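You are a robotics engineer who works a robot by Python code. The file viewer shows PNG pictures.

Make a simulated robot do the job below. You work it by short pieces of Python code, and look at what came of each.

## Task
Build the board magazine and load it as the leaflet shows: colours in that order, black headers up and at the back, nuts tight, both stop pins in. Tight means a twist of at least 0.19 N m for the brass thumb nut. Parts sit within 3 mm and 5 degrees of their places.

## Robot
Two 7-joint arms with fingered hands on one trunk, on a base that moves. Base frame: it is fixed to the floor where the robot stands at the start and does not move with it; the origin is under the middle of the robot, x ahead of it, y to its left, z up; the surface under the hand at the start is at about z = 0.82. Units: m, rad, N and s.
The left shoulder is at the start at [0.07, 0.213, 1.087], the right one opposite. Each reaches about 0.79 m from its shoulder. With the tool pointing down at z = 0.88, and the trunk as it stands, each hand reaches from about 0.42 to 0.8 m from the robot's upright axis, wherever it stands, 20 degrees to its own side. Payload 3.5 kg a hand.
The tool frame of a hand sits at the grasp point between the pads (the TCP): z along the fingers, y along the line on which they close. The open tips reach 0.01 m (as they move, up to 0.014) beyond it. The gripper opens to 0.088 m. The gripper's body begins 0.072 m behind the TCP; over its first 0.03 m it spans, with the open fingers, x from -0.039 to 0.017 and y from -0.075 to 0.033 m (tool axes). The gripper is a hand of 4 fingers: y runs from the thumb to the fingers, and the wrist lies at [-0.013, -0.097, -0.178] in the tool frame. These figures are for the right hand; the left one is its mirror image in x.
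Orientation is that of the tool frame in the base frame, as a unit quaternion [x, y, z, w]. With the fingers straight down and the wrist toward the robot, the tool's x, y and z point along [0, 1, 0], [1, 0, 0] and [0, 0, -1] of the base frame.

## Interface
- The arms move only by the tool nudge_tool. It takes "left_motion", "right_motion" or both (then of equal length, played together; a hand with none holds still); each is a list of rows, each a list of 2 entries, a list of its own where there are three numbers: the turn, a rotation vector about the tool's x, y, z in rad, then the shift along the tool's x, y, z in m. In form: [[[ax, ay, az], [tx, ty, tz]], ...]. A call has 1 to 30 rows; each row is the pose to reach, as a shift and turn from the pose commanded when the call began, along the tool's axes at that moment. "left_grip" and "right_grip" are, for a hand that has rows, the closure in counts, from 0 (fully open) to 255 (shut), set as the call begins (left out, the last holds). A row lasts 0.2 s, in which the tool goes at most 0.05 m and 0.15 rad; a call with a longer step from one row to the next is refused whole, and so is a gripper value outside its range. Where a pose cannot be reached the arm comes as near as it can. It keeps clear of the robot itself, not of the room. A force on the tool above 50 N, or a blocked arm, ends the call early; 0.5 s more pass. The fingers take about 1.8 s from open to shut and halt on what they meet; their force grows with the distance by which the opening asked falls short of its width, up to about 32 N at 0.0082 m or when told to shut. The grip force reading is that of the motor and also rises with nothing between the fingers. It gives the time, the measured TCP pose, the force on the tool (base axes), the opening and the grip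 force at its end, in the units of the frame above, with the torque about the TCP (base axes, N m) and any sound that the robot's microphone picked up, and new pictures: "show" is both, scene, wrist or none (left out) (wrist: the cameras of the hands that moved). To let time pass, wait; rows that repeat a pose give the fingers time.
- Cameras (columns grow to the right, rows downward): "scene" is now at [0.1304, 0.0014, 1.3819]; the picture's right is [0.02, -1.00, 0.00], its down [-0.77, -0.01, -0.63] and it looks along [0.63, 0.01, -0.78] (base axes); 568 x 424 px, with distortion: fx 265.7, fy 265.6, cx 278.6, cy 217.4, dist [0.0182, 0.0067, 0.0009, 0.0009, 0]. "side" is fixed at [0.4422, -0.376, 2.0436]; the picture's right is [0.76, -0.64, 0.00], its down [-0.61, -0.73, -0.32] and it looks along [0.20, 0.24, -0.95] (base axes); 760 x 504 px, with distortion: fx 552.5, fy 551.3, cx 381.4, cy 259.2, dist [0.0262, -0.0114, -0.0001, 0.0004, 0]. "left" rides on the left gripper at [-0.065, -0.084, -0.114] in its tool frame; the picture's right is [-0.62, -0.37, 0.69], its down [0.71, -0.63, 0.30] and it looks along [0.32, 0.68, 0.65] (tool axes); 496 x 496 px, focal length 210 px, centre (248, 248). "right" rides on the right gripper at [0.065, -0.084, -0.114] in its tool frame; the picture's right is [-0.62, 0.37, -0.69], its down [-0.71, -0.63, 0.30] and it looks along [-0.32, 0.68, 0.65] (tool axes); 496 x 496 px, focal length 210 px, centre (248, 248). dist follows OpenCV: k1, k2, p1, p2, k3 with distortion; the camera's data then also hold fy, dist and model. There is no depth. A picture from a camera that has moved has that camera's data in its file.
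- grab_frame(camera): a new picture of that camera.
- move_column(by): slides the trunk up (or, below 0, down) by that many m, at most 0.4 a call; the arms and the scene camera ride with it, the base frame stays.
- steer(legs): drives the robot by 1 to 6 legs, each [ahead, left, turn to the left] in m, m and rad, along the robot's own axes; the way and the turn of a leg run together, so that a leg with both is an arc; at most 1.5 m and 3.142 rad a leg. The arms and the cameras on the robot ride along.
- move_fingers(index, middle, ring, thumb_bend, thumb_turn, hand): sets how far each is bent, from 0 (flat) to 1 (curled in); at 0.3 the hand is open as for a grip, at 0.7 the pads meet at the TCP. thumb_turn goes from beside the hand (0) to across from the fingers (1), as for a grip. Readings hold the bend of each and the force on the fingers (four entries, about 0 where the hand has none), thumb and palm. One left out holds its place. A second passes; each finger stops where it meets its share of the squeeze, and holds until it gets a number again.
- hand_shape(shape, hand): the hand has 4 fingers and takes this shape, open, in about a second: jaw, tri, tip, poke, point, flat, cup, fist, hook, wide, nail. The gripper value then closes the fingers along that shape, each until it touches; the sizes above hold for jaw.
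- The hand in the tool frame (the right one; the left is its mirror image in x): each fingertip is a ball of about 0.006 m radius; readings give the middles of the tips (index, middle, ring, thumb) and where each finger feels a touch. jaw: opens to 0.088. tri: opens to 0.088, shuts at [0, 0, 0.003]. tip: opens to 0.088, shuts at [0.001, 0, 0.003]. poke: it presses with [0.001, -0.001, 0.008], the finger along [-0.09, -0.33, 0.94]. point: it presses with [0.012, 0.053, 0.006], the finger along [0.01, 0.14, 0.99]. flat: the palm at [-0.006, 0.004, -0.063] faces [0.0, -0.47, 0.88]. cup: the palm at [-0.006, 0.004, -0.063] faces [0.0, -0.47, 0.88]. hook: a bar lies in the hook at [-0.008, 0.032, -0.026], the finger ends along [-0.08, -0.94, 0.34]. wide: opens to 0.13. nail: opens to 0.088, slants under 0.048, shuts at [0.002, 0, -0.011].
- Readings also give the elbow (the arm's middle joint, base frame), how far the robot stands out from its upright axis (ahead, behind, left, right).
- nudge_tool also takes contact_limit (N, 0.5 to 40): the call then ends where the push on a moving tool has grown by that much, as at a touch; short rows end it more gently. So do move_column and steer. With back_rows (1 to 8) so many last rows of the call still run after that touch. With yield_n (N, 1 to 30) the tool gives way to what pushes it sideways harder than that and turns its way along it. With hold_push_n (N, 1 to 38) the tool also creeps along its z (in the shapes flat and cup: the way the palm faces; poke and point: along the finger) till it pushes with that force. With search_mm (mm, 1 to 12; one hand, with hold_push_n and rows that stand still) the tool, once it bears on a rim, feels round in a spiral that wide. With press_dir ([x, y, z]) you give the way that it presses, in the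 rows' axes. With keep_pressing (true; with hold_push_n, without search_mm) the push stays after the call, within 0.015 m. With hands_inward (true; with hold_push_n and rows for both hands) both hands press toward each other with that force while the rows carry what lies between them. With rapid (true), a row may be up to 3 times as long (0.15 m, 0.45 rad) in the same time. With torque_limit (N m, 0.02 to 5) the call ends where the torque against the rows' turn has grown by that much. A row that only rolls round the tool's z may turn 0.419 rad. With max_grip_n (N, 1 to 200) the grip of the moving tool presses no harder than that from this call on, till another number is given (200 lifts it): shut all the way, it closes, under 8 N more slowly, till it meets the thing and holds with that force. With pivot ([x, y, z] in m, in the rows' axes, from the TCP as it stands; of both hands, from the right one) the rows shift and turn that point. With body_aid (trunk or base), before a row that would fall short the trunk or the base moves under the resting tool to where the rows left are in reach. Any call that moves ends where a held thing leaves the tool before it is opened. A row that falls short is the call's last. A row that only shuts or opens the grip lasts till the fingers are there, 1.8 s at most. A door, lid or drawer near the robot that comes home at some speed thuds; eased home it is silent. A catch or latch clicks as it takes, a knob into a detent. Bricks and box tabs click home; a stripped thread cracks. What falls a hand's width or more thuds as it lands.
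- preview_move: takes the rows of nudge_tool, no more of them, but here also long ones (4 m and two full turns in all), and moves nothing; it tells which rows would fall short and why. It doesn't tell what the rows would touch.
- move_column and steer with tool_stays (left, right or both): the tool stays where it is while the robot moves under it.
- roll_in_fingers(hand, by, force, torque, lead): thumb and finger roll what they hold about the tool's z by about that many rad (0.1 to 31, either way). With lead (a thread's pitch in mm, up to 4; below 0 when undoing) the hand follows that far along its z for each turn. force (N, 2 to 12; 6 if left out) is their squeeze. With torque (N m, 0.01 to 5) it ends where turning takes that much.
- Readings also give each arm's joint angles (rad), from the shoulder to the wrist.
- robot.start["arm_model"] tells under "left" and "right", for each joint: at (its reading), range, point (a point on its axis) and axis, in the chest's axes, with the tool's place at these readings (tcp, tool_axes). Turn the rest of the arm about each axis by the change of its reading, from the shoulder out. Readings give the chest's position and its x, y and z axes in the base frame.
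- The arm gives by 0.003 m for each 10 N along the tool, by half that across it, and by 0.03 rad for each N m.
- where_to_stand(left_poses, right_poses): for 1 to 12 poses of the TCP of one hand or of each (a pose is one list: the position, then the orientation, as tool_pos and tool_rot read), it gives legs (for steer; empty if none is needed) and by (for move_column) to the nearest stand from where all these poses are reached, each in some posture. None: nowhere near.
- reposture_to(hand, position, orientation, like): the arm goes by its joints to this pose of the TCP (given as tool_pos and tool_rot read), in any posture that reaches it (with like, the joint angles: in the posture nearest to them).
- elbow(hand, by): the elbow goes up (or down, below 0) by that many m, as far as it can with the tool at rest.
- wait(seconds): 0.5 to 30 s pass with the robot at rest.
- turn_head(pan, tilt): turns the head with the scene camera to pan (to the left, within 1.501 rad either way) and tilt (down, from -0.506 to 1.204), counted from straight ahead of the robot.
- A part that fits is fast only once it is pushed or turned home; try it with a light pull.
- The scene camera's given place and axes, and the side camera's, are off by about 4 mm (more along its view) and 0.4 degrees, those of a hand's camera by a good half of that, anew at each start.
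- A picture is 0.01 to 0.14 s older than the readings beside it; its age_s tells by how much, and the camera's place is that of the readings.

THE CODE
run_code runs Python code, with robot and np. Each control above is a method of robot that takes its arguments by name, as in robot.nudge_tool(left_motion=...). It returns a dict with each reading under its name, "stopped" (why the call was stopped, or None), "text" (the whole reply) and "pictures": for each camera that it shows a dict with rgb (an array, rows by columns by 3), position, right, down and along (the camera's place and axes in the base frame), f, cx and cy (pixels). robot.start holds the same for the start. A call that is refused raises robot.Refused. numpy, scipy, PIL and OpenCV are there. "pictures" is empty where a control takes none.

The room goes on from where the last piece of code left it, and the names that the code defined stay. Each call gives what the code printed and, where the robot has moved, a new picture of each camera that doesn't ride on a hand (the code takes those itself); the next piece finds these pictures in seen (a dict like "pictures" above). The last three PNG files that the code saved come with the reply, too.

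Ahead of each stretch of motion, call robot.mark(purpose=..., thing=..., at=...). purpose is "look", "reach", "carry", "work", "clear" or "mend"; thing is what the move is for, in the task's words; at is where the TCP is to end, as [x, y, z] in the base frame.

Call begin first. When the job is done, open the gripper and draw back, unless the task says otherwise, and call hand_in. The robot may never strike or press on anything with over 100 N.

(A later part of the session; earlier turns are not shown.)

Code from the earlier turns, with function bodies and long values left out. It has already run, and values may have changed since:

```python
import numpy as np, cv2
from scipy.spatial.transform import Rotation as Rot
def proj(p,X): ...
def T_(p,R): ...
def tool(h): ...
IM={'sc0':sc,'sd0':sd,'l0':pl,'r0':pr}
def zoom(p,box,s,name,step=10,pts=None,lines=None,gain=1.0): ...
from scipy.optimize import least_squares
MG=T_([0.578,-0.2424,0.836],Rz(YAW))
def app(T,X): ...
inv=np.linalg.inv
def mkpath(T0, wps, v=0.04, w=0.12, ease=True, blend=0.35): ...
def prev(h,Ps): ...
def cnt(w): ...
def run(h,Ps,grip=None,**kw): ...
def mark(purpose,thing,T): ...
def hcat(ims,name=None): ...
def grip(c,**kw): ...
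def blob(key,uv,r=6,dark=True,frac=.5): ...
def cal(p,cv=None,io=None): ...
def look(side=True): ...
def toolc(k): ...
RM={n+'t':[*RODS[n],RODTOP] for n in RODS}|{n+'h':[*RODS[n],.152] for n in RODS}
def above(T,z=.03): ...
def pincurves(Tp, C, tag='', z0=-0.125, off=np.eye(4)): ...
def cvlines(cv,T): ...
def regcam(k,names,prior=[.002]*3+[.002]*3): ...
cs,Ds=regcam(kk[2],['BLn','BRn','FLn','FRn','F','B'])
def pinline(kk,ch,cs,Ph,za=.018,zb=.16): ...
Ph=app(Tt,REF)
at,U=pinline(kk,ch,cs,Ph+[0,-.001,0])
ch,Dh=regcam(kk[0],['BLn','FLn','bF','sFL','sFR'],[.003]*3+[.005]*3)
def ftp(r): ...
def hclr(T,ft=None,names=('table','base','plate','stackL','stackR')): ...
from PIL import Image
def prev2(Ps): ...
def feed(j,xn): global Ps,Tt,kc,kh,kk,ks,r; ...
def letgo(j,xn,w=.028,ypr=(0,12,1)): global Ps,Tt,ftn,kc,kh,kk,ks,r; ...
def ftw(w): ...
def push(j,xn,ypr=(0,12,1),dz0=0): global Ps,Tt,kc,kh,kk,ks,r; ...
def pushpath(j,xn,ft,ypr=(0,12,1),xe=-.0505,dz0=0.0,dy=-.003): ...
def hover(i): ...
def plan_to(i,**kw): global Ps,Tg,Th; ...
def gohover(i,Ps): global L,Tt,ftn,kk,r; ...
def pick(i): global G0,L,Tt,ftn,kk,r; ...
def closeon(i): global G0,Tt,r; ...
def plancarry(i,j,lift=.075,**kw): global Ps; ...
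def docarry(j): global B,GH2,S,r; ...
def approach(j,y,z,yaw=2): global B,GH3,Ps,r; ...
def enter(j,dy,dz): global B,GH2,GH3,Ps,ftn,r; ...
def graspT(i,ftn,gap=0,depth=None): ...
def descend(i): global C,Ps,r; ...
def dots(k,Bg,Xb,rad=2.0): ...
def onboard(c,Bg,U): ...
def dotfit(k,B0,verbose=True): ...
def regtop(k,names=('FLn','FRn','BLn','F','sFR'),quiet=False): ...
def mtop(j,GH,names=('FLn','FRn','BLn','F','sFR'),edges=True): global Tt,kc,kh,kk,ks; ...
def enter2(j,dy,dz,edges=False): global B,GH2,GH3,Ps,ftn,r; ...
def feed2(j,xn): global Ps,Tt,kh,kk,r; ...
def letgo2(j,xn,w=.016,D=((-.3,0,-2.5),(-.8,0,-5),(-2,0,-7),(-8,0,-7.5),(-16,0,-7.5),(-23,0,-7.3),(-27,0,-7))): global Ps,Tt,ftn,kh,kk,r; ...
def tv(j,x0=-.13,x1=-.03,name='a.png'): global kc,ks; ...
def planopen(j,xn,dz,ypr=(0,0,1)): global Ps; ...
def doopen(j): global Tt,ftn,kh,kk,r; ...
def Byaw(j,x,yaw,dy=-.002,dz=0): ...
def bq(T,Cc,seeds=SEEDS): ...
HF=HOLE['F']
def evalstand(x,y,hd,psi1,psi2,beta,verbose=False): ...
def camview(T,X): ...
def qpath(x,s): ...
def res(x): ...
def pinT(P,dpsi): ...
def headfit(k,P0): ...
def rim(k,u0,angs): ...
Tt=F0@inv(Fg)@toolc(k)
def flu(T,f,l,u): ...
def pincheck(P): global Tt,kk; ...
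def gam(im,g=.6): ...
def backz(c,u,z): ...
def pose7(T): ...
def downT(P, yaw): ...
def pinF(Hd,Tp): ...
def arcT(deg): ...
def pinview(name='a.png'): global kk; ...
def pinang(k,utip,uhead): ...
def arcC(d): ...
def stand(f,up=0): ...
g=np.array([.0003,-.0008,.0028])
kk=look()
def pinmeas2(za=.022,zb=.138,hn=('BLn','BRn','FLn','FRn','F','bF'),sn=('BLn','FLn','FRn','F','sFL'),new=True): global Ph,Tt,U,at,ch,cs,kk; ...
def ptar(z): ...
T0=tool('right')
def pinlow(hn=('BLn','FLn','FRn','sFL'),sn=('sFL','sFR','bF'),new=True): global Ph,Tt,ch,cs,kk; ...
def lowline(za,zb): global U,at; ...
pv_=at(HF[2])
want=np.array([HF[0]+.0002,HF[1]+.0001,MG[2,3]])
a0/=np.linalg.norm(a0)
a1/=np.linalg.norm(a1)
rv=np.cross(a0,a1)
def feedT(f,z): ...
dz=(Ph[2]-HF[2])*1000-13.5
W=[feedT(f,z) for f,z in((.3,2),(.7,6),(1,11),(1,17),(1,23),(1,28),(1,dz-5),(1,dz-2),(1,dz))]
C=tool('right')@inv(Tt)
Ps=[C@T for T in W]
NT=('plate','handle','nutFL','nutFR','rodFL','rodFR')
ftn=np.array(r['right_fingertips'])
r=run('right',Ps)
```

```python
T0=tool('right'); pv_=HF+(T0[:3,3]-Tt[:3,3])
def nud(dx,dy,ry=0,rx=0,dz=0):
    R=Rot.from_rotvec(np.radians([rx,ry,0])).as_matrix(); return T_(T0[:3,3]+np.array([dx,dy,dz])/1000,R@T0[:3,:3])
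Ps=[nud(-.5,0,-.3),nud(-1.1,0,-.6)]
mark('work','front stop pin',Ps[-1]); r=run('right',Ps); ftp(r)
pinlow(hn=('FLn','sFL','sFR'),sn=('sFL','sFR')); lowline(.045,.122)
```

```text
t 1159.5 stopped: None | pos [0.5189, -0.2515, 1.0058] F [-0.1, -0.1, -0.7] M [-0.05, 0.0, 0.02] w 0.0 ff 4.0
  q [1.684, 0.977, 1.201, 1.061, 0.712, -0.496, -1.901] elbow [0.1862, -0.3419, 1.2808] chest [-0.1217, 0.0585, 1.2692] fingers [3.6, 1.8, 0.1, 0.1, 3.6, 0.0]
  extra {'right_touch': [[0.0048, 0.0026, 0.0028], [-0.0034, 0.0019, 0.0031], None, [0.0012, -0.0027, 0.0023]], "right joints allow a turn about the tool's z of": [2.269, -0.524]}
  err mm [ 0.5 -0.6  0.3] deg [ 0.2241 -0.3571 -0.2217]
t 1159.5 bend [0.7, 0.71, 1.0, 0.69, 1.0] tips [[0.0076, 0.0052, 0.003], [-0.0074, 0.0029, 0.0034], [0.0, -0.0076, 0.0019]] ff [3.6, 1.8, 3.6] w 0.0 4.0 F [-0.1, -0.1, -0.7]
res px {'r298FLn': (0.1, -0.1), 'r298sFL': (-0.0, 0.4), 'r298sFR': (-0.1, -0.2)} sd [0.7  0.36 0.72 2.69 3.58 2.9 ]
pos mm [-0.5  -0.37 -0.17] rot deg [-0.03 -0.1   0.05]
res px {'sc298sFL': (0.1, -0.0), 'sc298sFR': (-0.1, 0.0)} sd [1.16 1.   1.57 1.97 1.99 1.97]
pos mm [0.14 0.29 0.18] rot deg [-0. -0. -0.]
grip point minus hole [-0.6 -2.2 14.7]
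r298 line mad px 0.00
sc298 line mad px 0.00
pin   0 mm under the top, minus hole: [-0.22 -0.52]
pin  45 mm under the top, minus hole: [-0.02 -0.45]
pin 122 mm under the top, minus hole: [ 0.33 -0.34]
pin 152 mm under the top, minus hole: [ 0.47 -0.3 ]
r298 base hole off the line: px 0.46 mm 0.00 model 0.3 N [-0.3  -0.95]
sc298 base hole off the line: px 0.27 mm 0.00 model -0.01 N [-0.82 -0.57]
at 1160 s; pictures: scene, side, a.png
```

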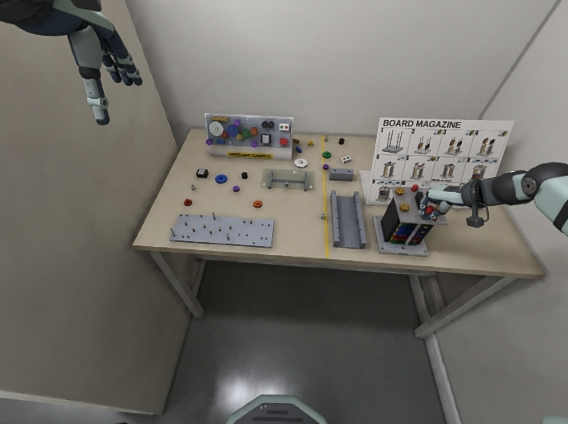

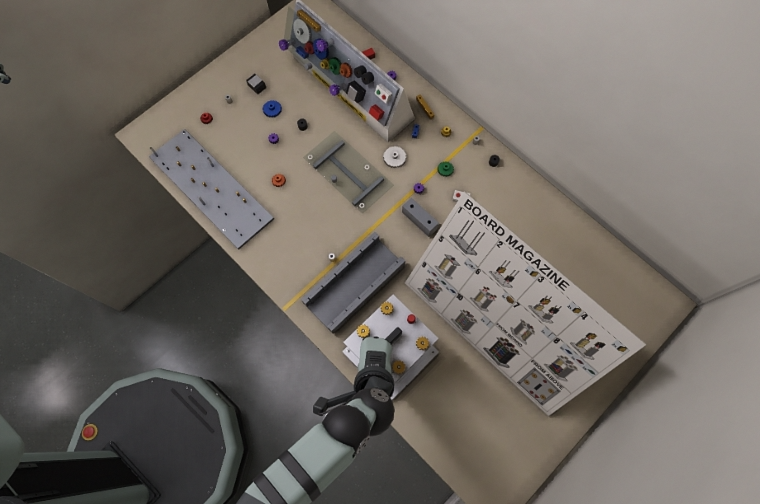

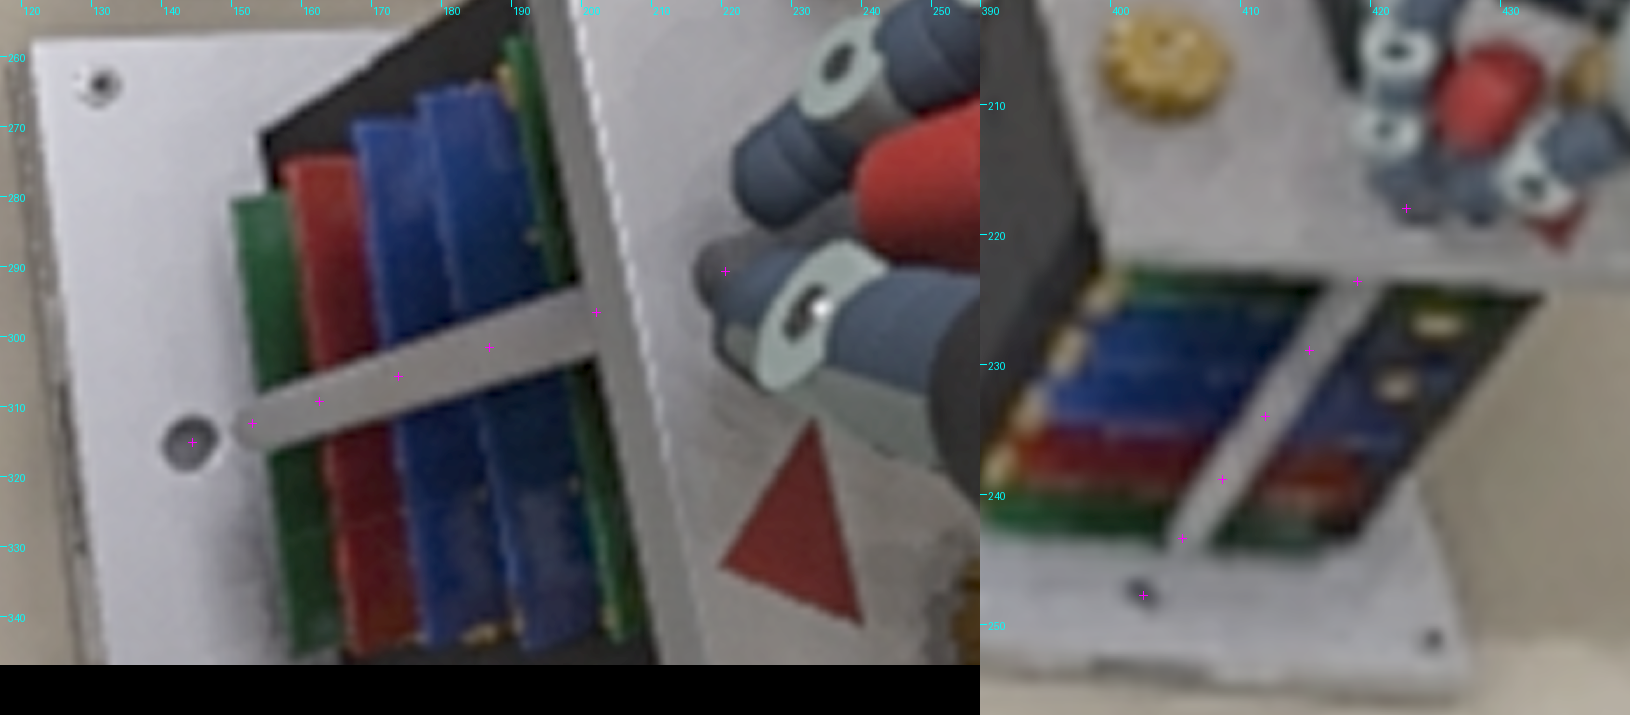

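```python
mark('work','front stop pin',tool('right')); r=grip(cnt(.016)); ftp(r); print(r.get('right_touch'))
pinlow(hn=('FLn','sFL','sFR'),sn=('sFL','sFR')); lowline(.045,.135)
```

```text
t 1160.9 stopped: None | pos [0.5192, -0.2512, 1.0057] F [-0.2, 0.6, 0.0] M [-0.01, -0.04, 0.02] w 0.0159 ff 0.0
  q [1.682, 0.976, 1.201, 1.058, 0.71, -0.499, -1.901] elbow [0.1882, -0.3452, 1.2799] chest [-0.1219, 0.0586, 1.2692] fingers [0.0, 0.0, 0.0, 0.1, 0.1, 0.0]
  extra {'left_mean force': [-0.07, -0.09, -0.14], 'right_mean force': [0.18, -0.24, -0.26], "right joints allow a turn about the tool's z of": [2.269, -0.524]}
t 1160.9 bend [0.62, 0.63, 0.96, 0.62, 1.0] tips [[0.0072, 0.0137, 0.0041], [-0.0072, 0.014, 0.0038], [-0.0001, -0.0165, 0.0026]] ff [0.0, 0.0, 0.1] w 0.0159 0.0 F [-0.2, 0.6, 0.0]
None
res px {'r299FLn': (0.1, -0.1), 'r299sFL': (-0.0, 0.4), 'r299sFR': (-0.1, -0.2)} sd [0.69 0.36 0.71 2.66 3.52 2.87]
pos mm [-0.49 -0.52 -0.14] rot deg [-0.02 -0.09  0.04]
res px {'sc299sFL': (0.0, 0.0), 'sc299sFR': (-0.0, 0.0)} sd [1.17 0.98 1.57 1.97 1.99 1.97]
pos mm [0.36 0.2  0.21] rot deg [ 0. -0. -0.]
grip point minus hole [-0.2 -1.8 14.6]
r299 line mad px 0.05
sc299 line mad px 0.00
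pin   0 mm under the top, minus hole: [-0.91 -0.41]
pin  45 mm under the top, minus hole: [ 0.41 -1.42]
pin 135 mm under the top, minus hole: [ 3.06 -3.43]
pin 152 mm under the top, minus hole: [ 3.56 -3.81]
r299 base hole off the line: px 2.09 mm 0.00 model 3.61 N [-0.34 -0.94]
sc299 base hole off the line: px 0.86 mm 0.00 model 0.46 N [-0.83 -0.56]
at 1161 s; pictures: scene, side, a.png
```

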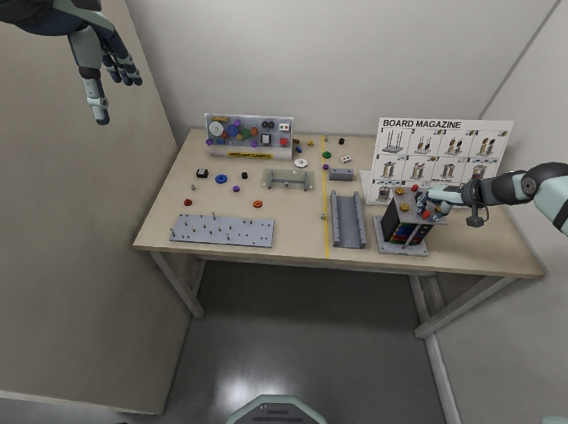

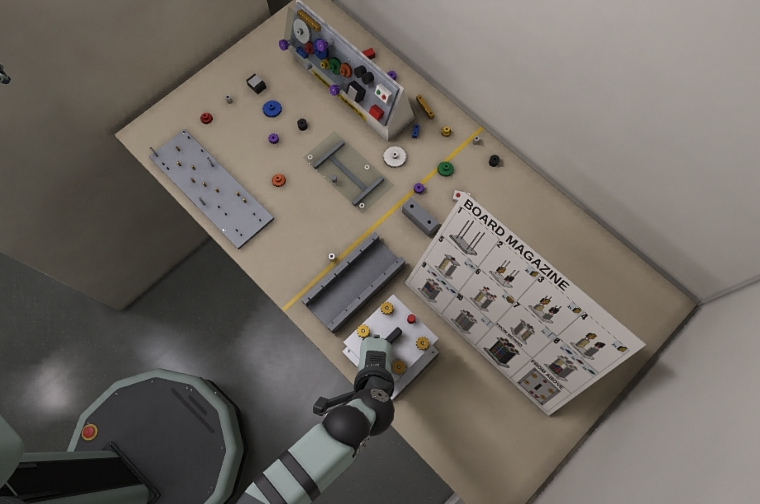

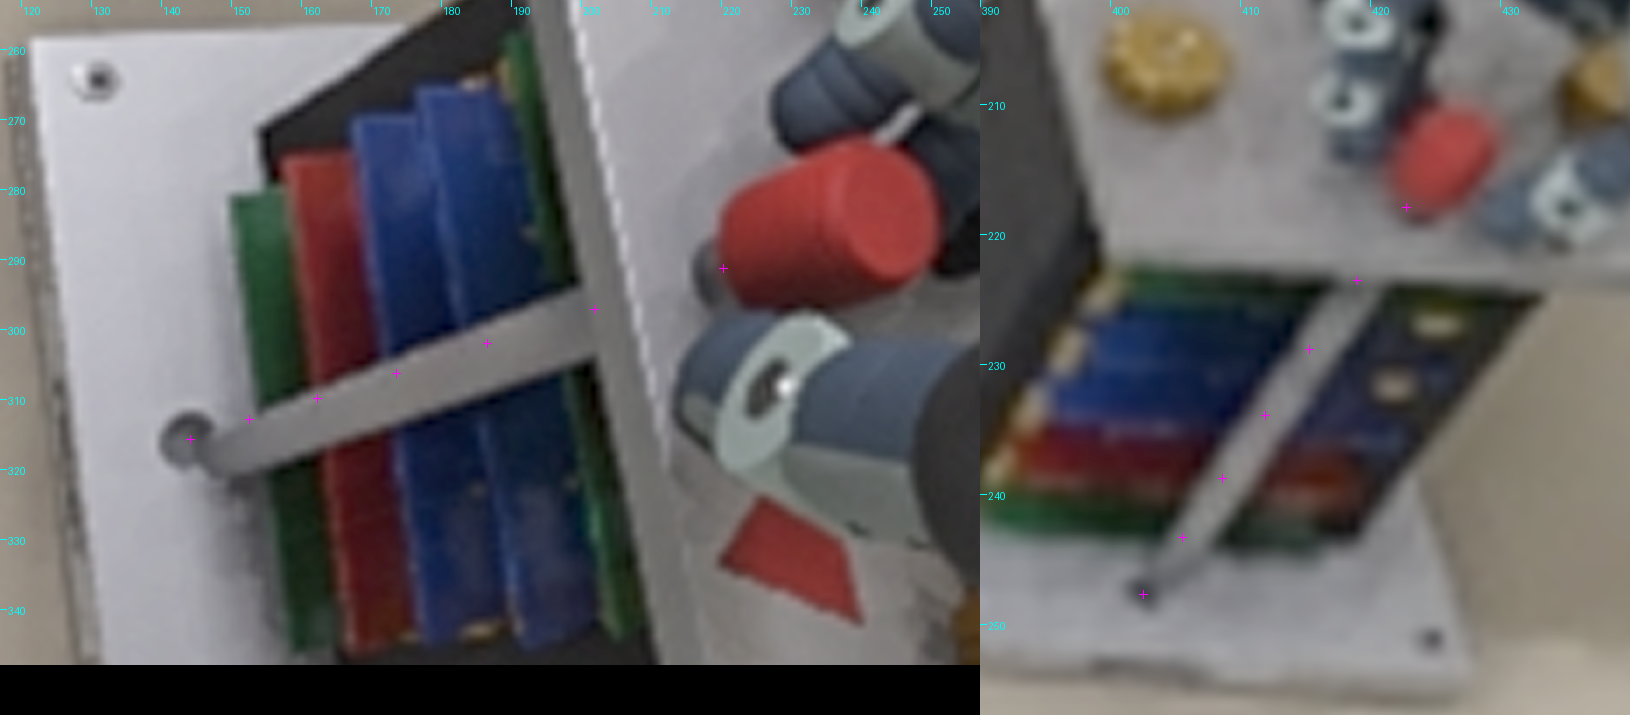

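```python
T0=tool('right'); Tn=Tt.copy(); Tn[:3,3]+=np.array([-1.6,.2,6])/1000
for dz in(0,-.009): print(hclr(above(Tn,dz),ftw(.011),NT),hclr(above(Tn,dz),ftw(.016),NT))
Ps=[nud(-.8,.1,dz=2.5),nud(-1.6,.2,dz=6)]
mark('mend','front stop pin',Ps[-1]); r=run('right',Ps); r=grip(255,max_grip_n=4); ftp(r); print(r.get('right_touch'))
pinlow(hn=('FLn','sFL','sFR'),sn=('sFL','sFR')); lowline(.045,.135)
```

```text
[(8.9, 'handle', 12), (13.4, 'plate', 20)] [(7.9, 'handle', 12), (13.2, 'plate', 20)]
[(3.7, 'handle', 13), (4.4, 'plate', 20)] [(3.1, 'handle', 13), (4.2, 'plate', 20)]
t 1161.7 stopped: None | pos [0.5169, -0.2493, 1.0104] F [-0.6, 0.2, 0.1] M [-0.01, 0.0, -0.02] w 0.0157 ff 0.1
  q [1.7, 0.983, 1.201, 1.073, 0.723, -0.492, -1.897] elbow [0.1884, -0.3427, 1.2814] chest [-0.122, 0.0586, 1.2692] fingers [0.0, 0.0, 0.1, 0.0, 0.0, 0.0]
  extra {"right joints allow a turn about the tool's z of": [2.269, -0.698]}
  err mm [-0.7  1.7 -1.3] deg [-0.  0. -0.]
t 1162.6 stopped: None | pos [0.5168, -0.2492, 1.01] F [0.8, 0.6, -0.2] M [-0.01, 0.03, 0.0] w 0.0087 ff 2.9
  q [1.7, 0.984, 1.201, 1.075, 0.724, -0.492, -1.897] elbow [0.1884, -0.3427, 1.2814] chest [-0.1216, 0.0586, 1.2692] fingers [2.5, 1.8, 0.1, 0.0, 3.2, 0.0]
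  extra {'left_mean force': [0.06, 0.04, -0.03], 'right_mean force': [0.39, 0.11, 0.13], 'right_touch': [[0.005, 0.0064, 0.0038], [-0.0042, 0.007, 0.0038], None, [0.0, -0.0072, 0.0029]], "right joints allow a turn about the tool's z of": [2.269, -0.698]}
t 1162.6 bend [0.65, 0.66, 0.97, 0.66, 1.0] tips [[0.0067, 0.0102, 0.0042], [-0.0076, 0.0101, 0.0036], [0.0006, -0.0121, 0.0029]] ff [2.5, 1.8, 3.2] w 0.0087 2.9 F [0.8, 0.6, -0.2]
[[0.005, 0.0064, 0.0038], [-0.0042, 0.007, 0.0038], None, [0.0, -0.0072, 0.0029]]
res px {'r300FLn': (0.1, -0.0), 'r300sFL': (-0.0, 0.5), 'r300sFR': (-0.2, -0.2)} sd [0.74 0.37 0.78 2.79 3.76 3.01]
pos mm [0.47 0.12 0.7 ] rot deg [-0.02 -0.13  0.06]
res px {'sc300sFL': (0.1, 0.0), 'sc300sFR': (-0.1, 0.0)} sd [1.16 1.   1.58 1.97 1.99 1.97]
pos mm [0.19 0.26 0.24] rot deg [-0. -0. -0.]
grip point minus hole [-1.5 -1.  20.3]
r300 line mad px 0.05
sc300 line mad px 0.00
pin   0 mm under the top, minus hole: [-1.51 -0.75]
pin  45 mm under the top, minus hole: [ 0.1  -1.64]
pin 135 mm under the top, minus hole: [ 3.32 -3.43]
pin 152 mm under the top, minus hole: [ 3.93 -3.77]
r300 base hole off the line: px 2.13 mm 0.00 model 3.55 N [-0.34 -0.94]
sc300 base hole off the line: px 1.11 mm 0.00 model 0.37 N [-0.82 -0.57]
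at 1163 s; pictures: scene, side, a.png
```

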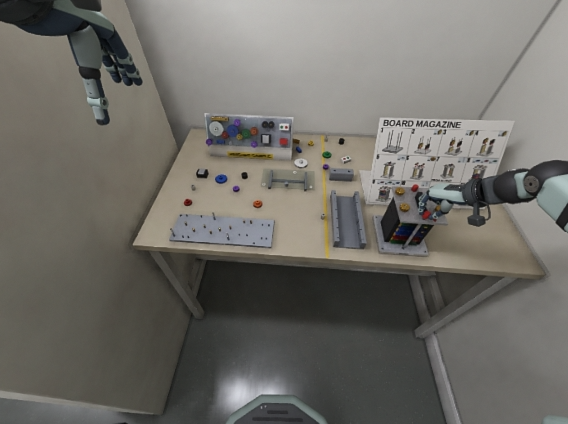

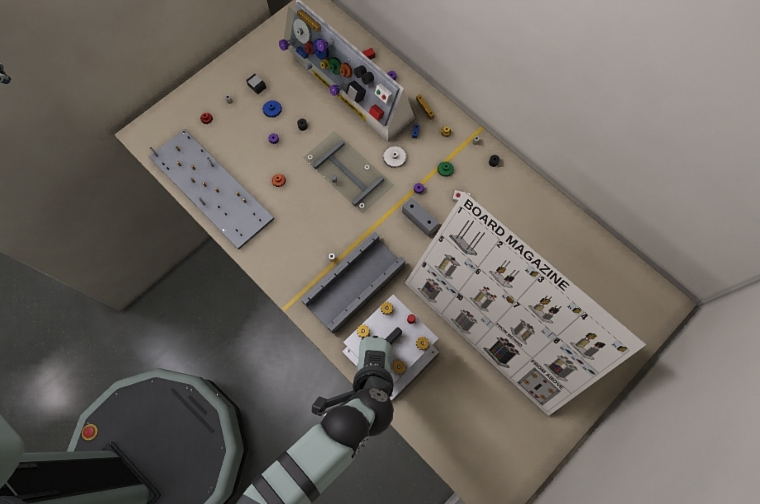

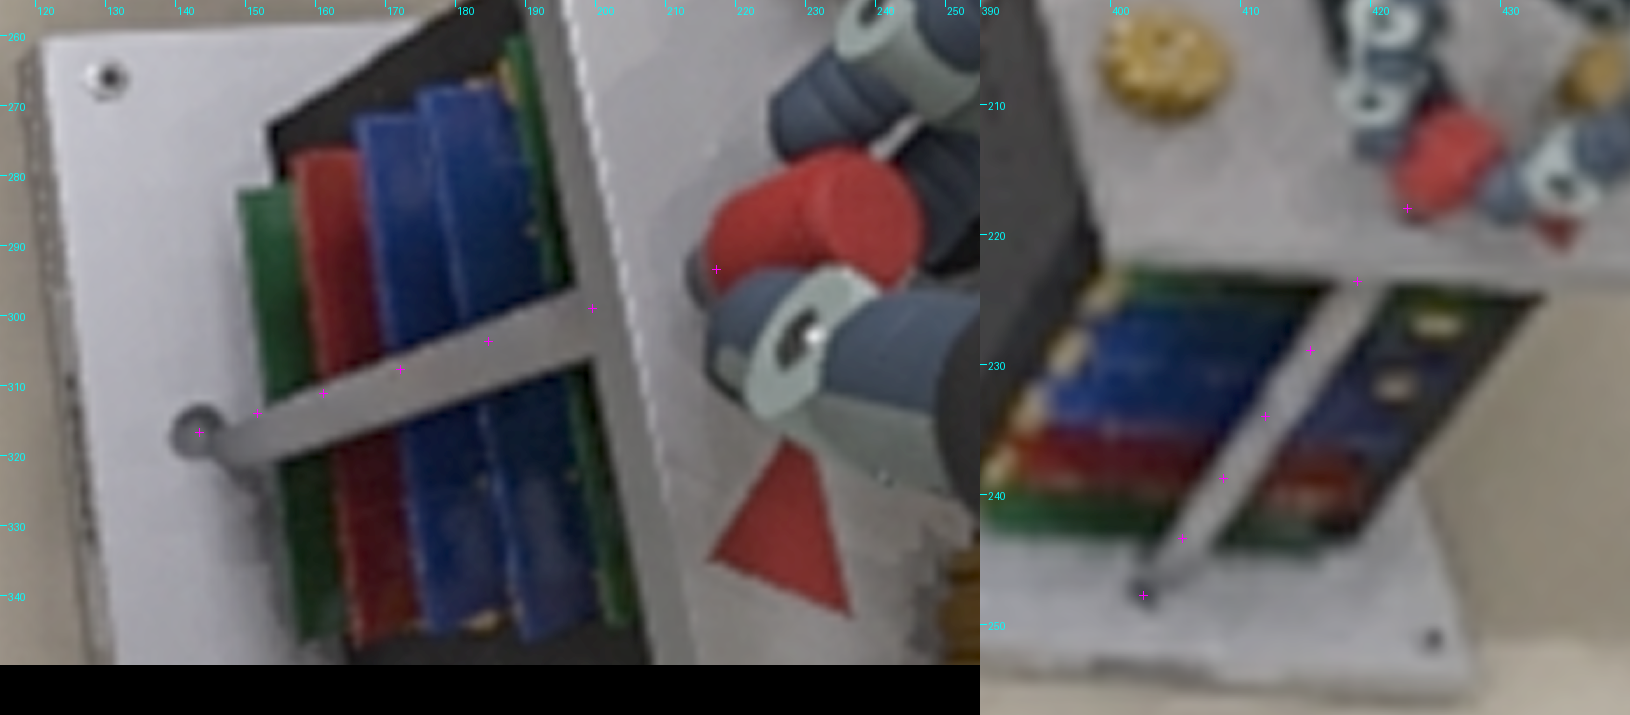

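```python
T0=tool('right')
Ps=[nud(.3,0,.2,.2,1.2),nud(.9,-.15,.8,.7,2.2),nud(1.4,-.3,1.3,1.1,2.2)]
mark('work','front stop pin',Ps[-1]); r=run('right',Ps); ftp(r)
pinlow(hn=('FLn','sFL','sFR'),sn=('sFL','sFR')); lowline(.045,.135)
```

```text
t 1163.7 stopped: None | pos [0.5179, -0.2489, 1.0134] F [-0.3, 0.4, -0.3] M [-0.03, 0.0, 0.03] w 0.0083 ff 3.1
  q [1.703, 0.955, 1.189, 1.018, 0.74, -0.546, -1.897] elbow [0.1874, -0.3375, 1.2839] chest [-0.1218, 0.0586, 1.2692] fingers [2.1, 1.5, 0.0, 0.1, 3.4, 0.0]
  extra {'right_touch': [[0.0052, 0.0071, 0.0029], [-0.0034, 0.0065, 0.003], None, [0.0002, -0.0064, 0.0036]], "right joints allow a turn about the tool's z of": [2.094, -0.524]}
  err mm [-0.3  0.6  1.2] deg [-0.0186  0.1164 -0.1212]
t 1163.7 bend [0.65, 0.66, 0.99, 0.66, 1.0] tips [[0.0071, 0.0113, 0.0035], [-0.0076, 0.0101, 0.0036], [0.0006, -0.0121, 0.0029]] ff [2.1, 1.5, 3.4] w 0.0083 3.1 F [-0.3, 0.4, -0.3]
res px {'r301FLn': (0.1, -0.1), 'r301sFL': (-0.0, 0.5), 'r301sFR': (-0.1, -0.2)} sd [0.69 0.37 0.76 2.76 3.52 2.9 ]
pos mm [-0.58  0.8  -0.13] rot deg [ 0.02 -0.1   0.04]
res px {'sc301sFL': (0.1, 0.0), 'sc301sFR': (-0.1, 0.0)} sd [1.16 0.99 1.57 1.97 1.99 1.97]
pos mm [0.22 0.27 0.21] rot deg [-0. -0. -0.]
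grip point minus hole [-0.2 -1.6 22.6]
r301 line mad px 0.05
sc301 line mad px 0.00
pin   0 mm under the top, minus hole: [-0.18 -0.77]
pin  45 mm under the top, minus hole: [ 0.31 -0.75]
pin 135 mm under the top, minus hole: [ 1.31 -0.71]
pin 152 mm under the top, minus hole: [ 1.5 -0.7]
r301 base hole off the line: px -0.55 mm -0.00 model 0.76 N [-0.33 -0.94]
sc301 base hole off the line: px 0.11 mm 0.00 model -0.08 N [-0.82 -0.57]
at 1164 s; pictures: scene, side, a.png
```

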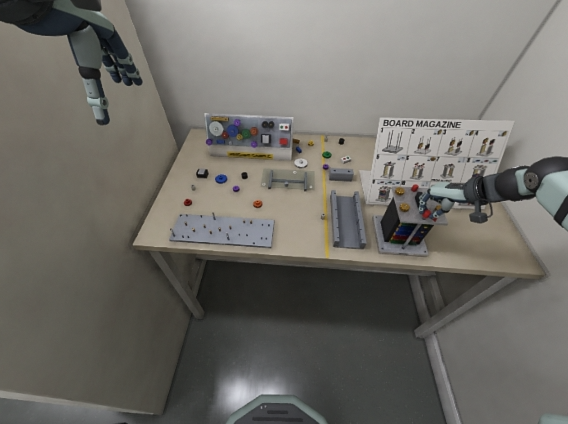

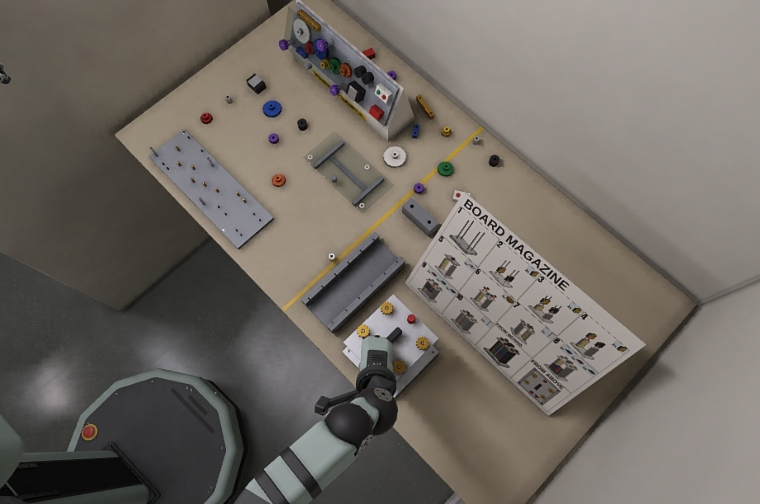

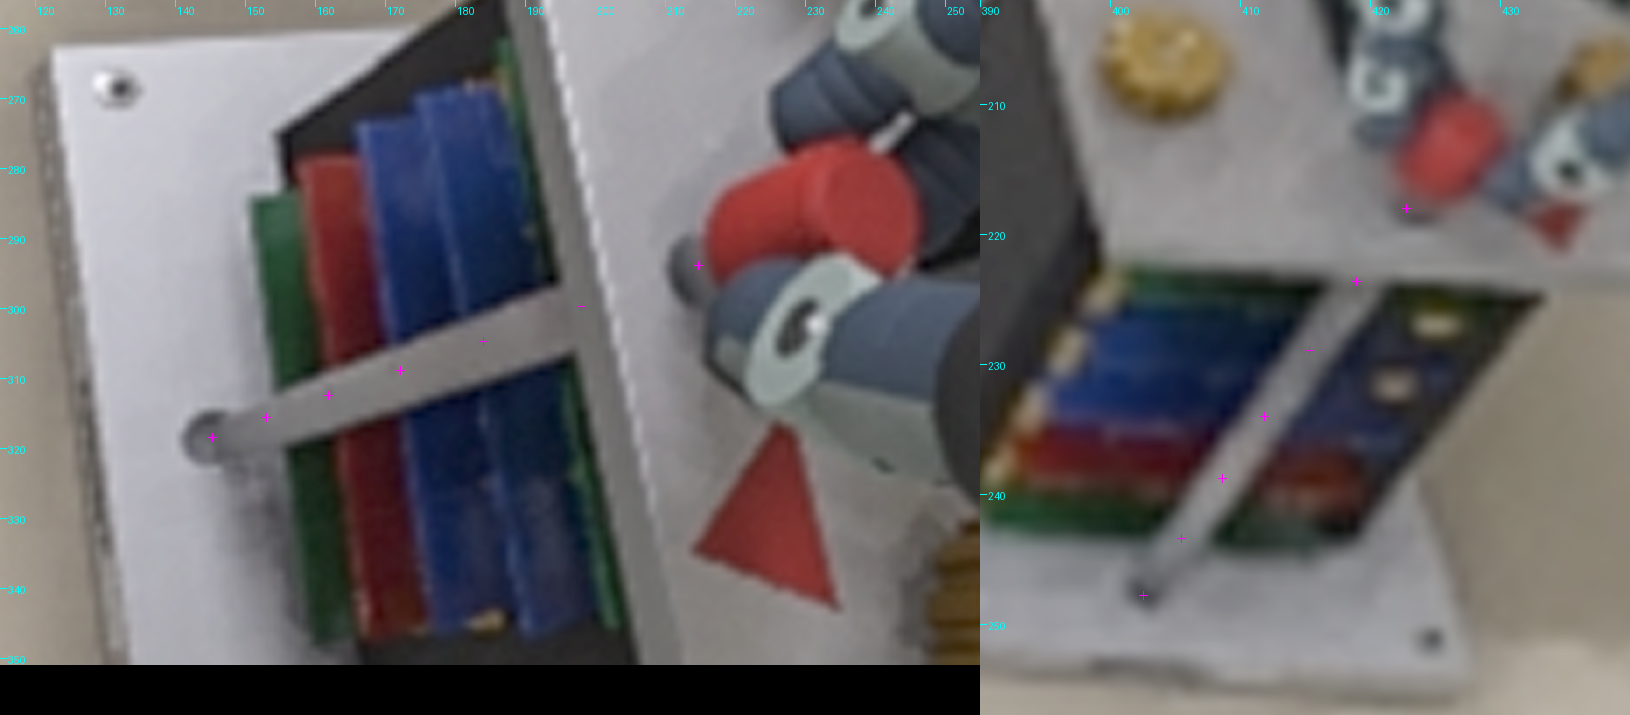

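```python
T0=tool('right')
Ps=[nud(.15,0,.15,.05,-z) for z in(.8,2,3.3,5,7,9,10.7,12)]
mark('work','front stop pin',Ps[-1]); r=run('right',Ps); ftp(r); print(r.get('right_touch'))
pinlow(hn=('FLn','sFL','sFR'),sn=('sFL','sFR')); lowline(.045,.135)
```

```text
t 1165.9 stopped: None | pos [0.5178, -0.2515, 1.0013] F [-0.2, 0.5, -0.2] M [0.01, -0.02, -0.03] w 0.0061 ff 4.2
  q [1.676, 0.944, 1.182, 0.998, 0.717, -0.555, -1.895] elbow [0.1976, -0.3383, 1.2745] chest [-0.1219, 0.0584, 1.2691] fingers [1.6, 1.2, 0.1, 0.0, 2.3, 0.1]
  extra {'right_touch': [[0.0056, 0.0068, 0.0032], [-0.0043, 0.0077, 0.0059], None, [0.0002, -0.007, 0.0019]], "right joints allow a turn about the tool's z of": [2.094, -0.524]}
  err mm [-0.25 -2.6  -0.1 ] deg [-0.0701  0.104   0.0498]
t 1165.9 bend [0.67, 0.68, 1.0, 0.67, 1.0] tips [[0.0067, 0.009, 0.0031], [-0.0074, 0.0091, 0.0028], [0.0001, -0.0092, 0.0021]] ff [1.6, 1.2, 2.3] w 0.0061 4.2 F [-0.2, 0.5, -0.2]
[[0.0056, 0.0068, 0.0032], [-0.0043, 0.0077, 0.0059], None, [0.0002, -0.007, 0.0019]]
res px {'r302FLn': (0.1, -0.0), 'r302sFL': (-0.1, 0.3), 'r302sFR': (-0.1, -0.2)} sd [0.7  0.38 0.72 2.74 3.57 2.88]
pos mm [-0.25 -0.78  0.41] rot deg [-0.06 -0.1   0.03]
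res px {'sc302sFL': (-0.1, -0.0), 'sc302sFR': (0.1, 0.0)} sd [1.17 0.98 1.58 1.97 1.99 1.97]
pos mm [ 0.46 -0.04  0.14] rot deg [ 0. -0.  0.]
grip point minus hole [-0.3 -2.3 10.5]
r302 line mad px 0.05
sc302 line mad px 0.00
pin   0 mm under the top, minus hole: [-1.34 -0.76]
pin  45 mm under the top, minus hole: [-0.71 -0.75]
pin 135 mm under the top, minus hole: [ 0.53 -0.73]
pin 152 mm under the top, minus hole: [ 0.77 -0.73]
r302 base hole off the line: px -0.98 mm -0.00 model 0.7 N [-0.34 -0.94]
sc302 base hole off the line: px 0.35 mm 0.00 model 0.07 N [-0.82 -0.57]
at 1166 s; pictures: scene, side, a.png
```

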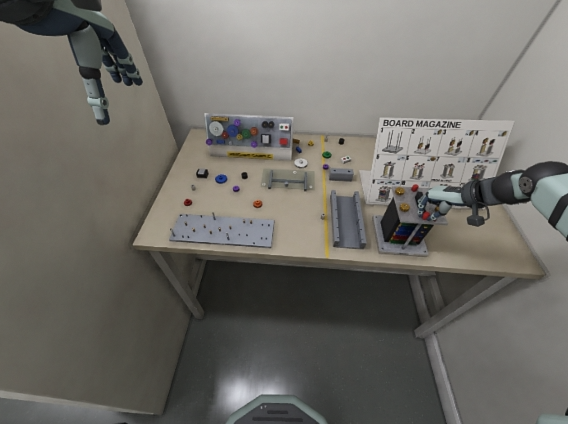

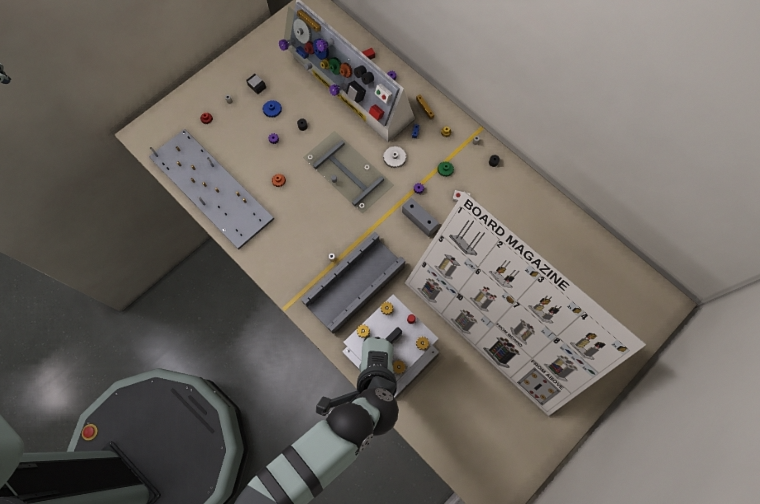

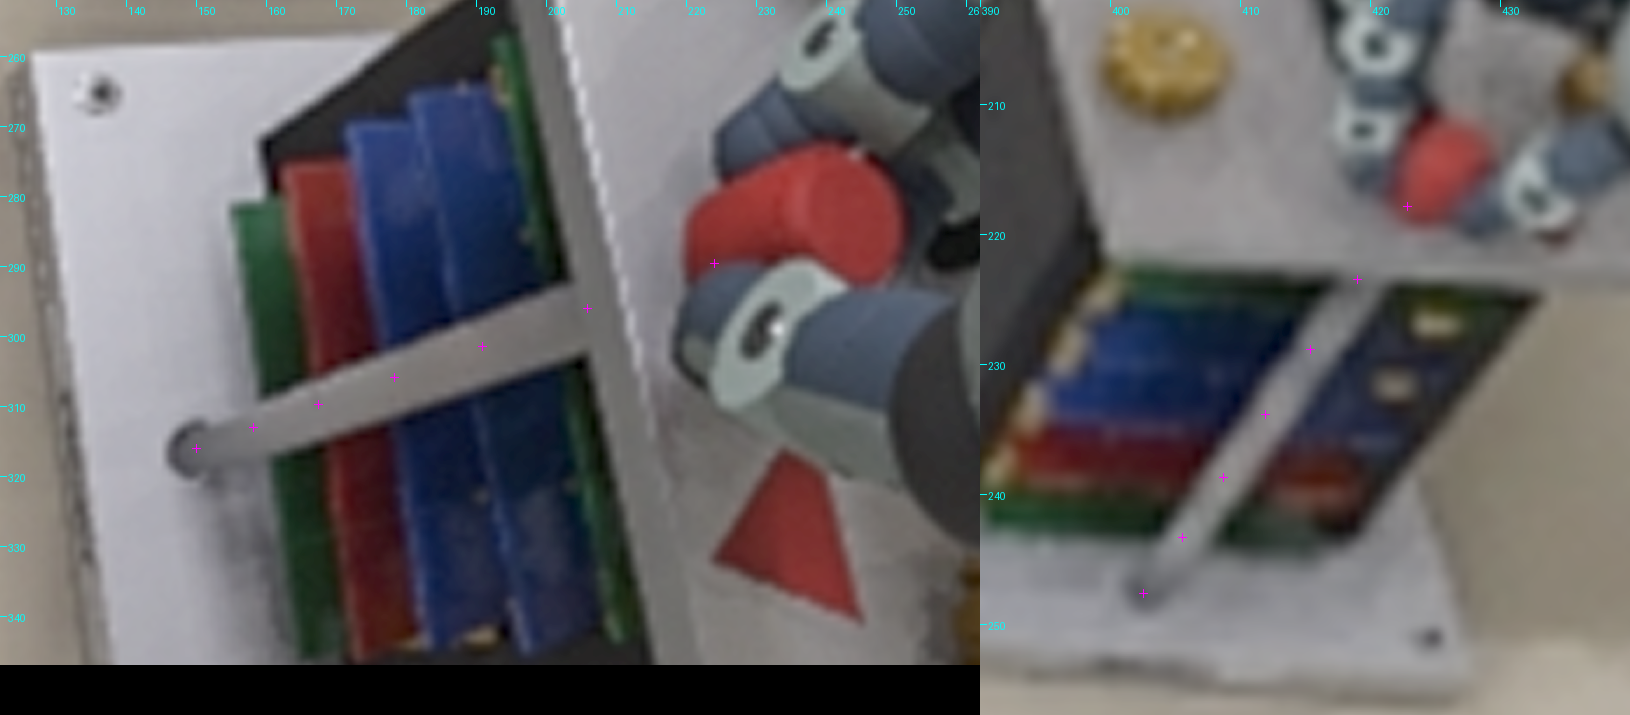

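```python
def headz(u_top):
    s=least_squares(lambda z:proj(ch,HF+[-.0007,-.0006,z[0]])[0]-np.array(u_top),[.02]); print('head top above plate mm',round(s.x[0]*1000,1),'res',s.fun.round(1))
headz((242.5,282.5))
mark('clear','front stop pin',tool('right')); r=grip(cnt(.016)); ftp(r)
pinlow(hn=('FLn','sFL','sFR'),sn=('sFL','sFR')); lowline(.045,.135)
F0=T_(HF+[-.0007,-.0006,.009],np.eye(3)); L=cvlines(pincurves(F0,ch['position'],'p',off=F0),F0)
zoom(IM[kk[0]],(200,255,270,320),13,'b.png',lines=[proj(ch,l) for l in L],pts=proj(ch,app(F0,[[0,0,.009]])),gain=1.4)
```

```text
head top above plate mm 22.5 res [0.4 1.2]
t 1167.4 stopped: None | pos [0.5182, -0.2511, 1.0016] F [-0.8, 0.2, 0.0] M [-0.03, -0.01, 0.02] w 0.0147 ff 0.0
  q [1.676, 0.942, 1.182, 0.995, 0.716, -0.557, -1.897] elbow [0.1976, -0.3383, 1.2745] chest [-0.1219, 0.0587, 1.2692] fingers [0.0, 0.1, 0.0, 0.1, 0.1, 0.1]
  extra {'left_mean force': [-0.06, -0.12, 0.25], 'right_mean force': [-0.36, 0.04, 0.16], "right joints allow a turn about the tool's z of": [2.094, -0.524]}
t 1167.4 bend [0.63, 0.63, 0.96, 0.63, 1.0] tips [[0.0066, 0.0143, 0.004], [-0.0075, 0.0135, 0.0025], [-0.0005, -0.0138, 0.0025]] ff [0.0, 0.1, 0.1] w 0.0147 0.0 F [-0.8, 0.2, 0.0]
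res px {'r303FLn': (0.1, -0.0), 'r303sFL': (-0.1, 0.3), 'r303sFR': (-0.1, -0.2)} sd [0.75 0.4  0.77 2.89 3.89 2.89]
pos mm [-0.37 -0.71  0.17] rot deg [-0.1  -0.15  0.02]
res px {'sc303sFL': (-0.1, 0.1), 'sc303sFR': (0.1, -0.0)} sd [1.17 0.98 1.58 1.97 1.99 1.97]
pos mm [ 0.39 -0.12  0.18] rot deg [ 0. -0. -0.]
grip point minus hole [ 0.2 -2.  11. ]
r303 line mad px 0.00
sc303 line mad px 0.00
pin   0 mm under the top, minus hole: [-1.04 -0.44]
pin  45 mm under the top, minus hole: [-0.7  -0.29]
pin 135 mm under the top, minus hole: [-0.03  0.01]
pin 152 mm under the top, minus hole: [0.09 0.06]
r303 base hole off the line: px -1.62 mm -0.00 model -0.04 N [-0.33 -0.94]
sc303 base hole off the line: px 0.48 mm 0.00 model -0.04 N [-0.82 -0.57]
at 1167 s; pictures: scene, side, a.png, b.png
```

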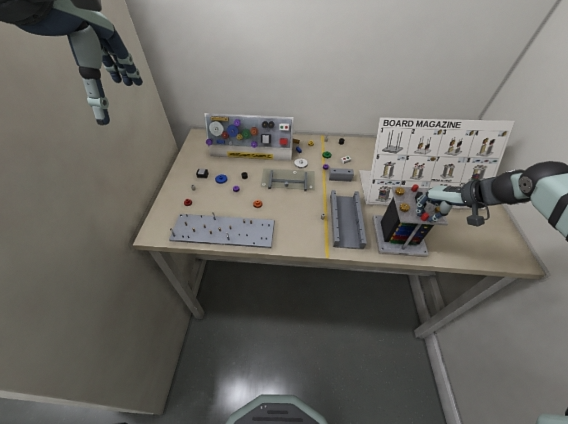

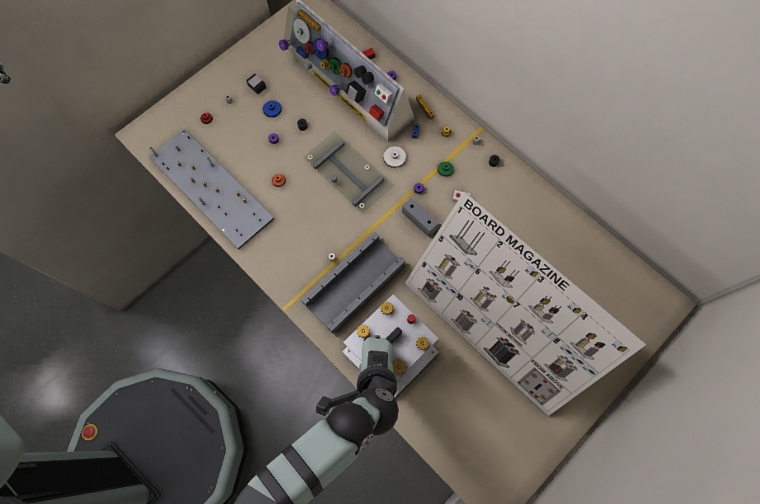

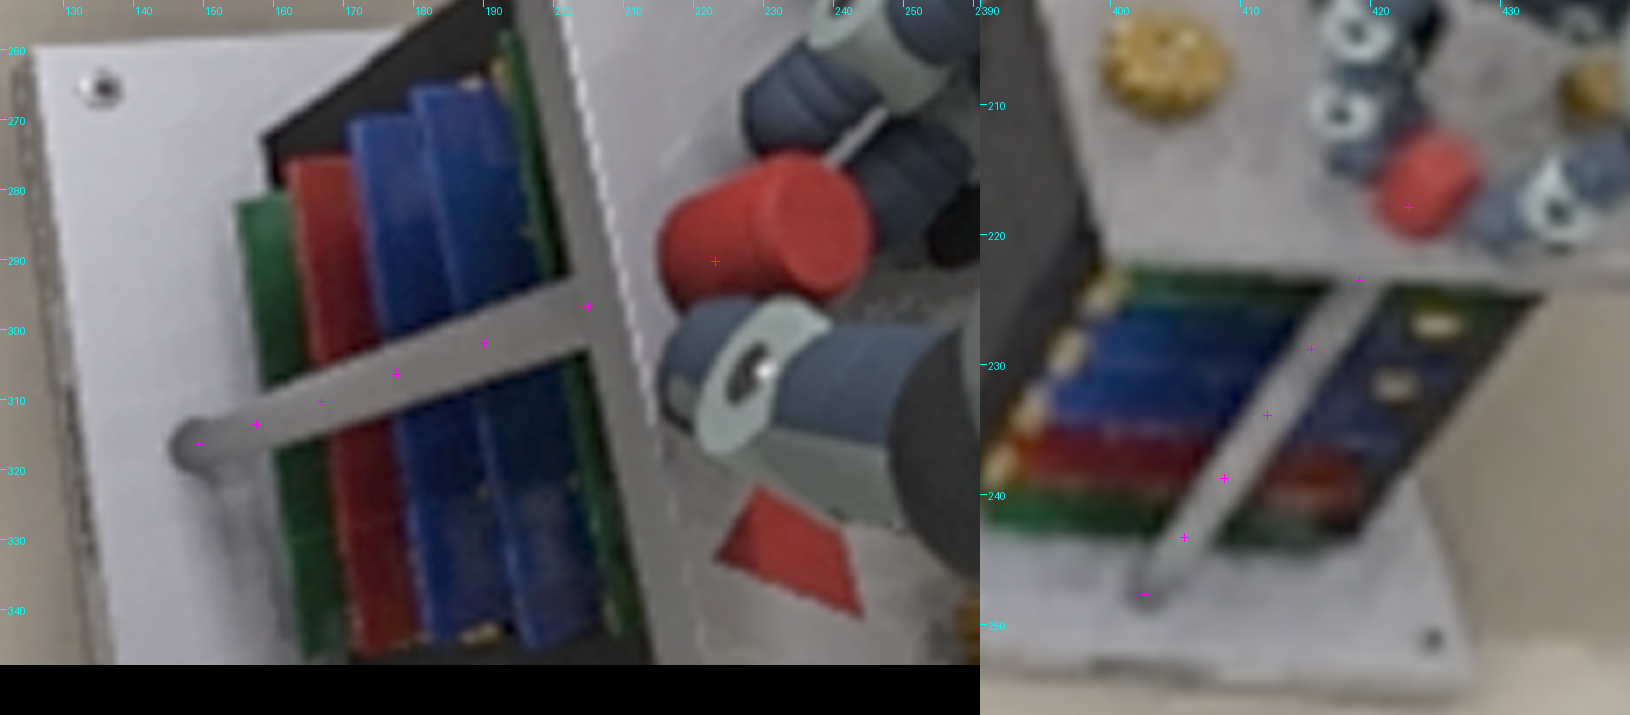

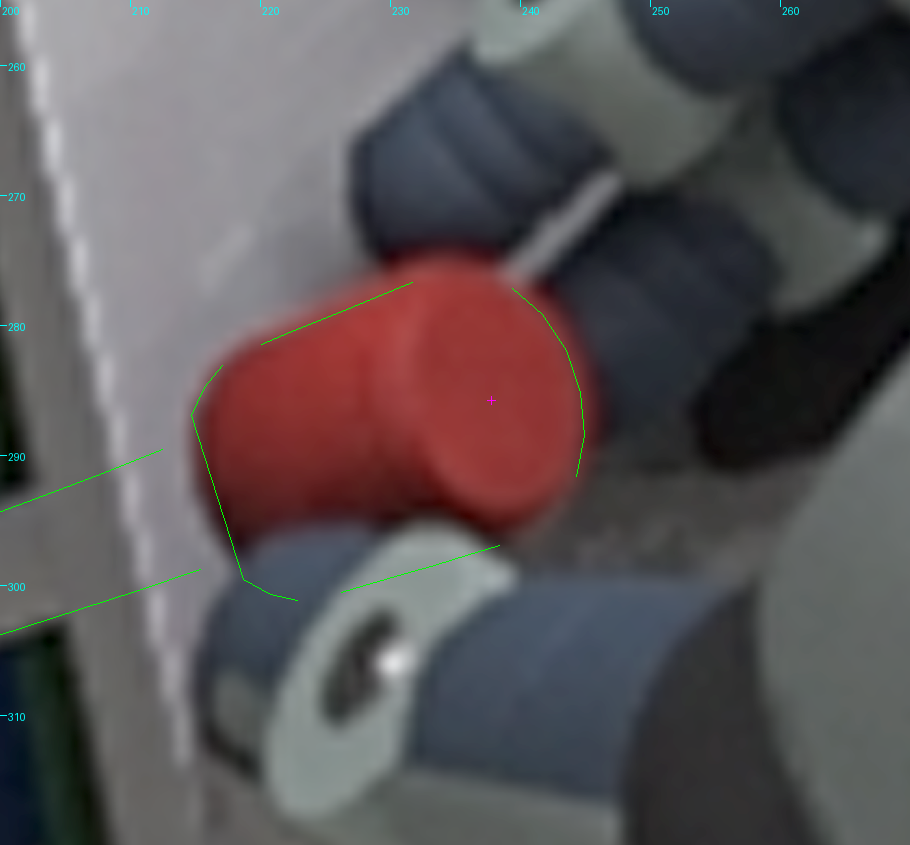

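```python
T0=tool('right'); TE=T_(T0[:3,3]+[-.15,-.05,.13],T0[:3,:3])
P1=[T_(T0[:3,3]+np.array(d)/1000,T0[:3,:3]) for d in((0,.3,4),(0,.5,12),(-1,.5,24),(-5,0,38),(-12,-2,50))]
P2=mkpath(P1[-1],[TE],v=.035,w=.1); prev('right',P1+P2); print(hclr(P1[-1],ftw(.088),NT))
mark('clear','front stop pin',TE); r=run('right',P1); r=run('right',P2+[P2[-1]],grip=0); ftp(r)
kk=look(); c=cal(IM[kk[2]]); u=proj(c,app(MG,[0,0,.09]))[0].astype(int); cd=cal(IM[kk[1]]); ud=proj(cd,app(MG,[0,0,.12]))[0].astype(int)
hcat([zoom(IM[kk[2]],(u[0]-48,u[1]-45,u[0]+48,u[1]+45),8,None,gain=1.3),zoom(IM[kk[1]],(ud[0]-60,ud[1]-60,ud[0]+60,ud[1]+60),6,None,gain=1.2)],'a.png')
Image.fromarray(IM[kk[0]]['rgb']).resize((1240,1240),Image.LANCZOS).save('b.png')
```

```text
every row is in reach
[(36.7, 'handle', 10), (40.6, 'nutFL', 0)]
t 1169.0 stopped: None | pos [0.5075, -0.2531, 1.0516] F [1.4, -0.4, -0.4] M [0.05, 0.01, -0.02] w 0.0148 ff 0.0
  q [1.808, 1.002, 1.208, 1.089, 0.864, -0.529, -1.908] elbow [0.1812, -0.3545, 1.2989] chest [-0.1243, 0.0583, 1.2658] fingers [0.0, 0.0, 0.1, 0.1, 0.0, 0.1]
  extra {"right joints allow a turn about the tool's z of": [2.269, -0.698]}
  err mm [1.3 0.  0. ] deg [-0.1059  0.0439  0.0017]
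t 1170.8 stopped: None | pos [0.366, -0.3021, 1.1298] F [0.3, 0.6, -0.8] M [0.02, -0.01, -0.01] w 0.0864 ff 0.0
  q [2.213, 1.491, 1.269, 1.634, 1.299, -0.407, -1.93] elbow [0.0565, -0.4251, 1.291] chest [-0.1241, 0.0589, 1.2654] fingers [0.0, 0.0, 0.0, 0.0, 0.1, 0.1]
  extra {"right joints allow a turn about the tool's z of": [1.047, -0.698]}
  err mm [-2.2 -1.  -1.8] deg [ 0.4215 -0.1736 -0.1127]
t 1170.8 bend [0.31, 0.3, 0.95, 0.3, 0.97] tips [[0.0083, 0.0488, 0.0019], [-0.0082, 0.0497, 0.0034], [-0.0002, -0.049, 0.0009]] ff [0.0, 0.0, 0.1] w 0.0864 0.0 F [0.3, 0.6, -0.8]
at 1171 s; pictures: scene, side, a.png, b.png
```

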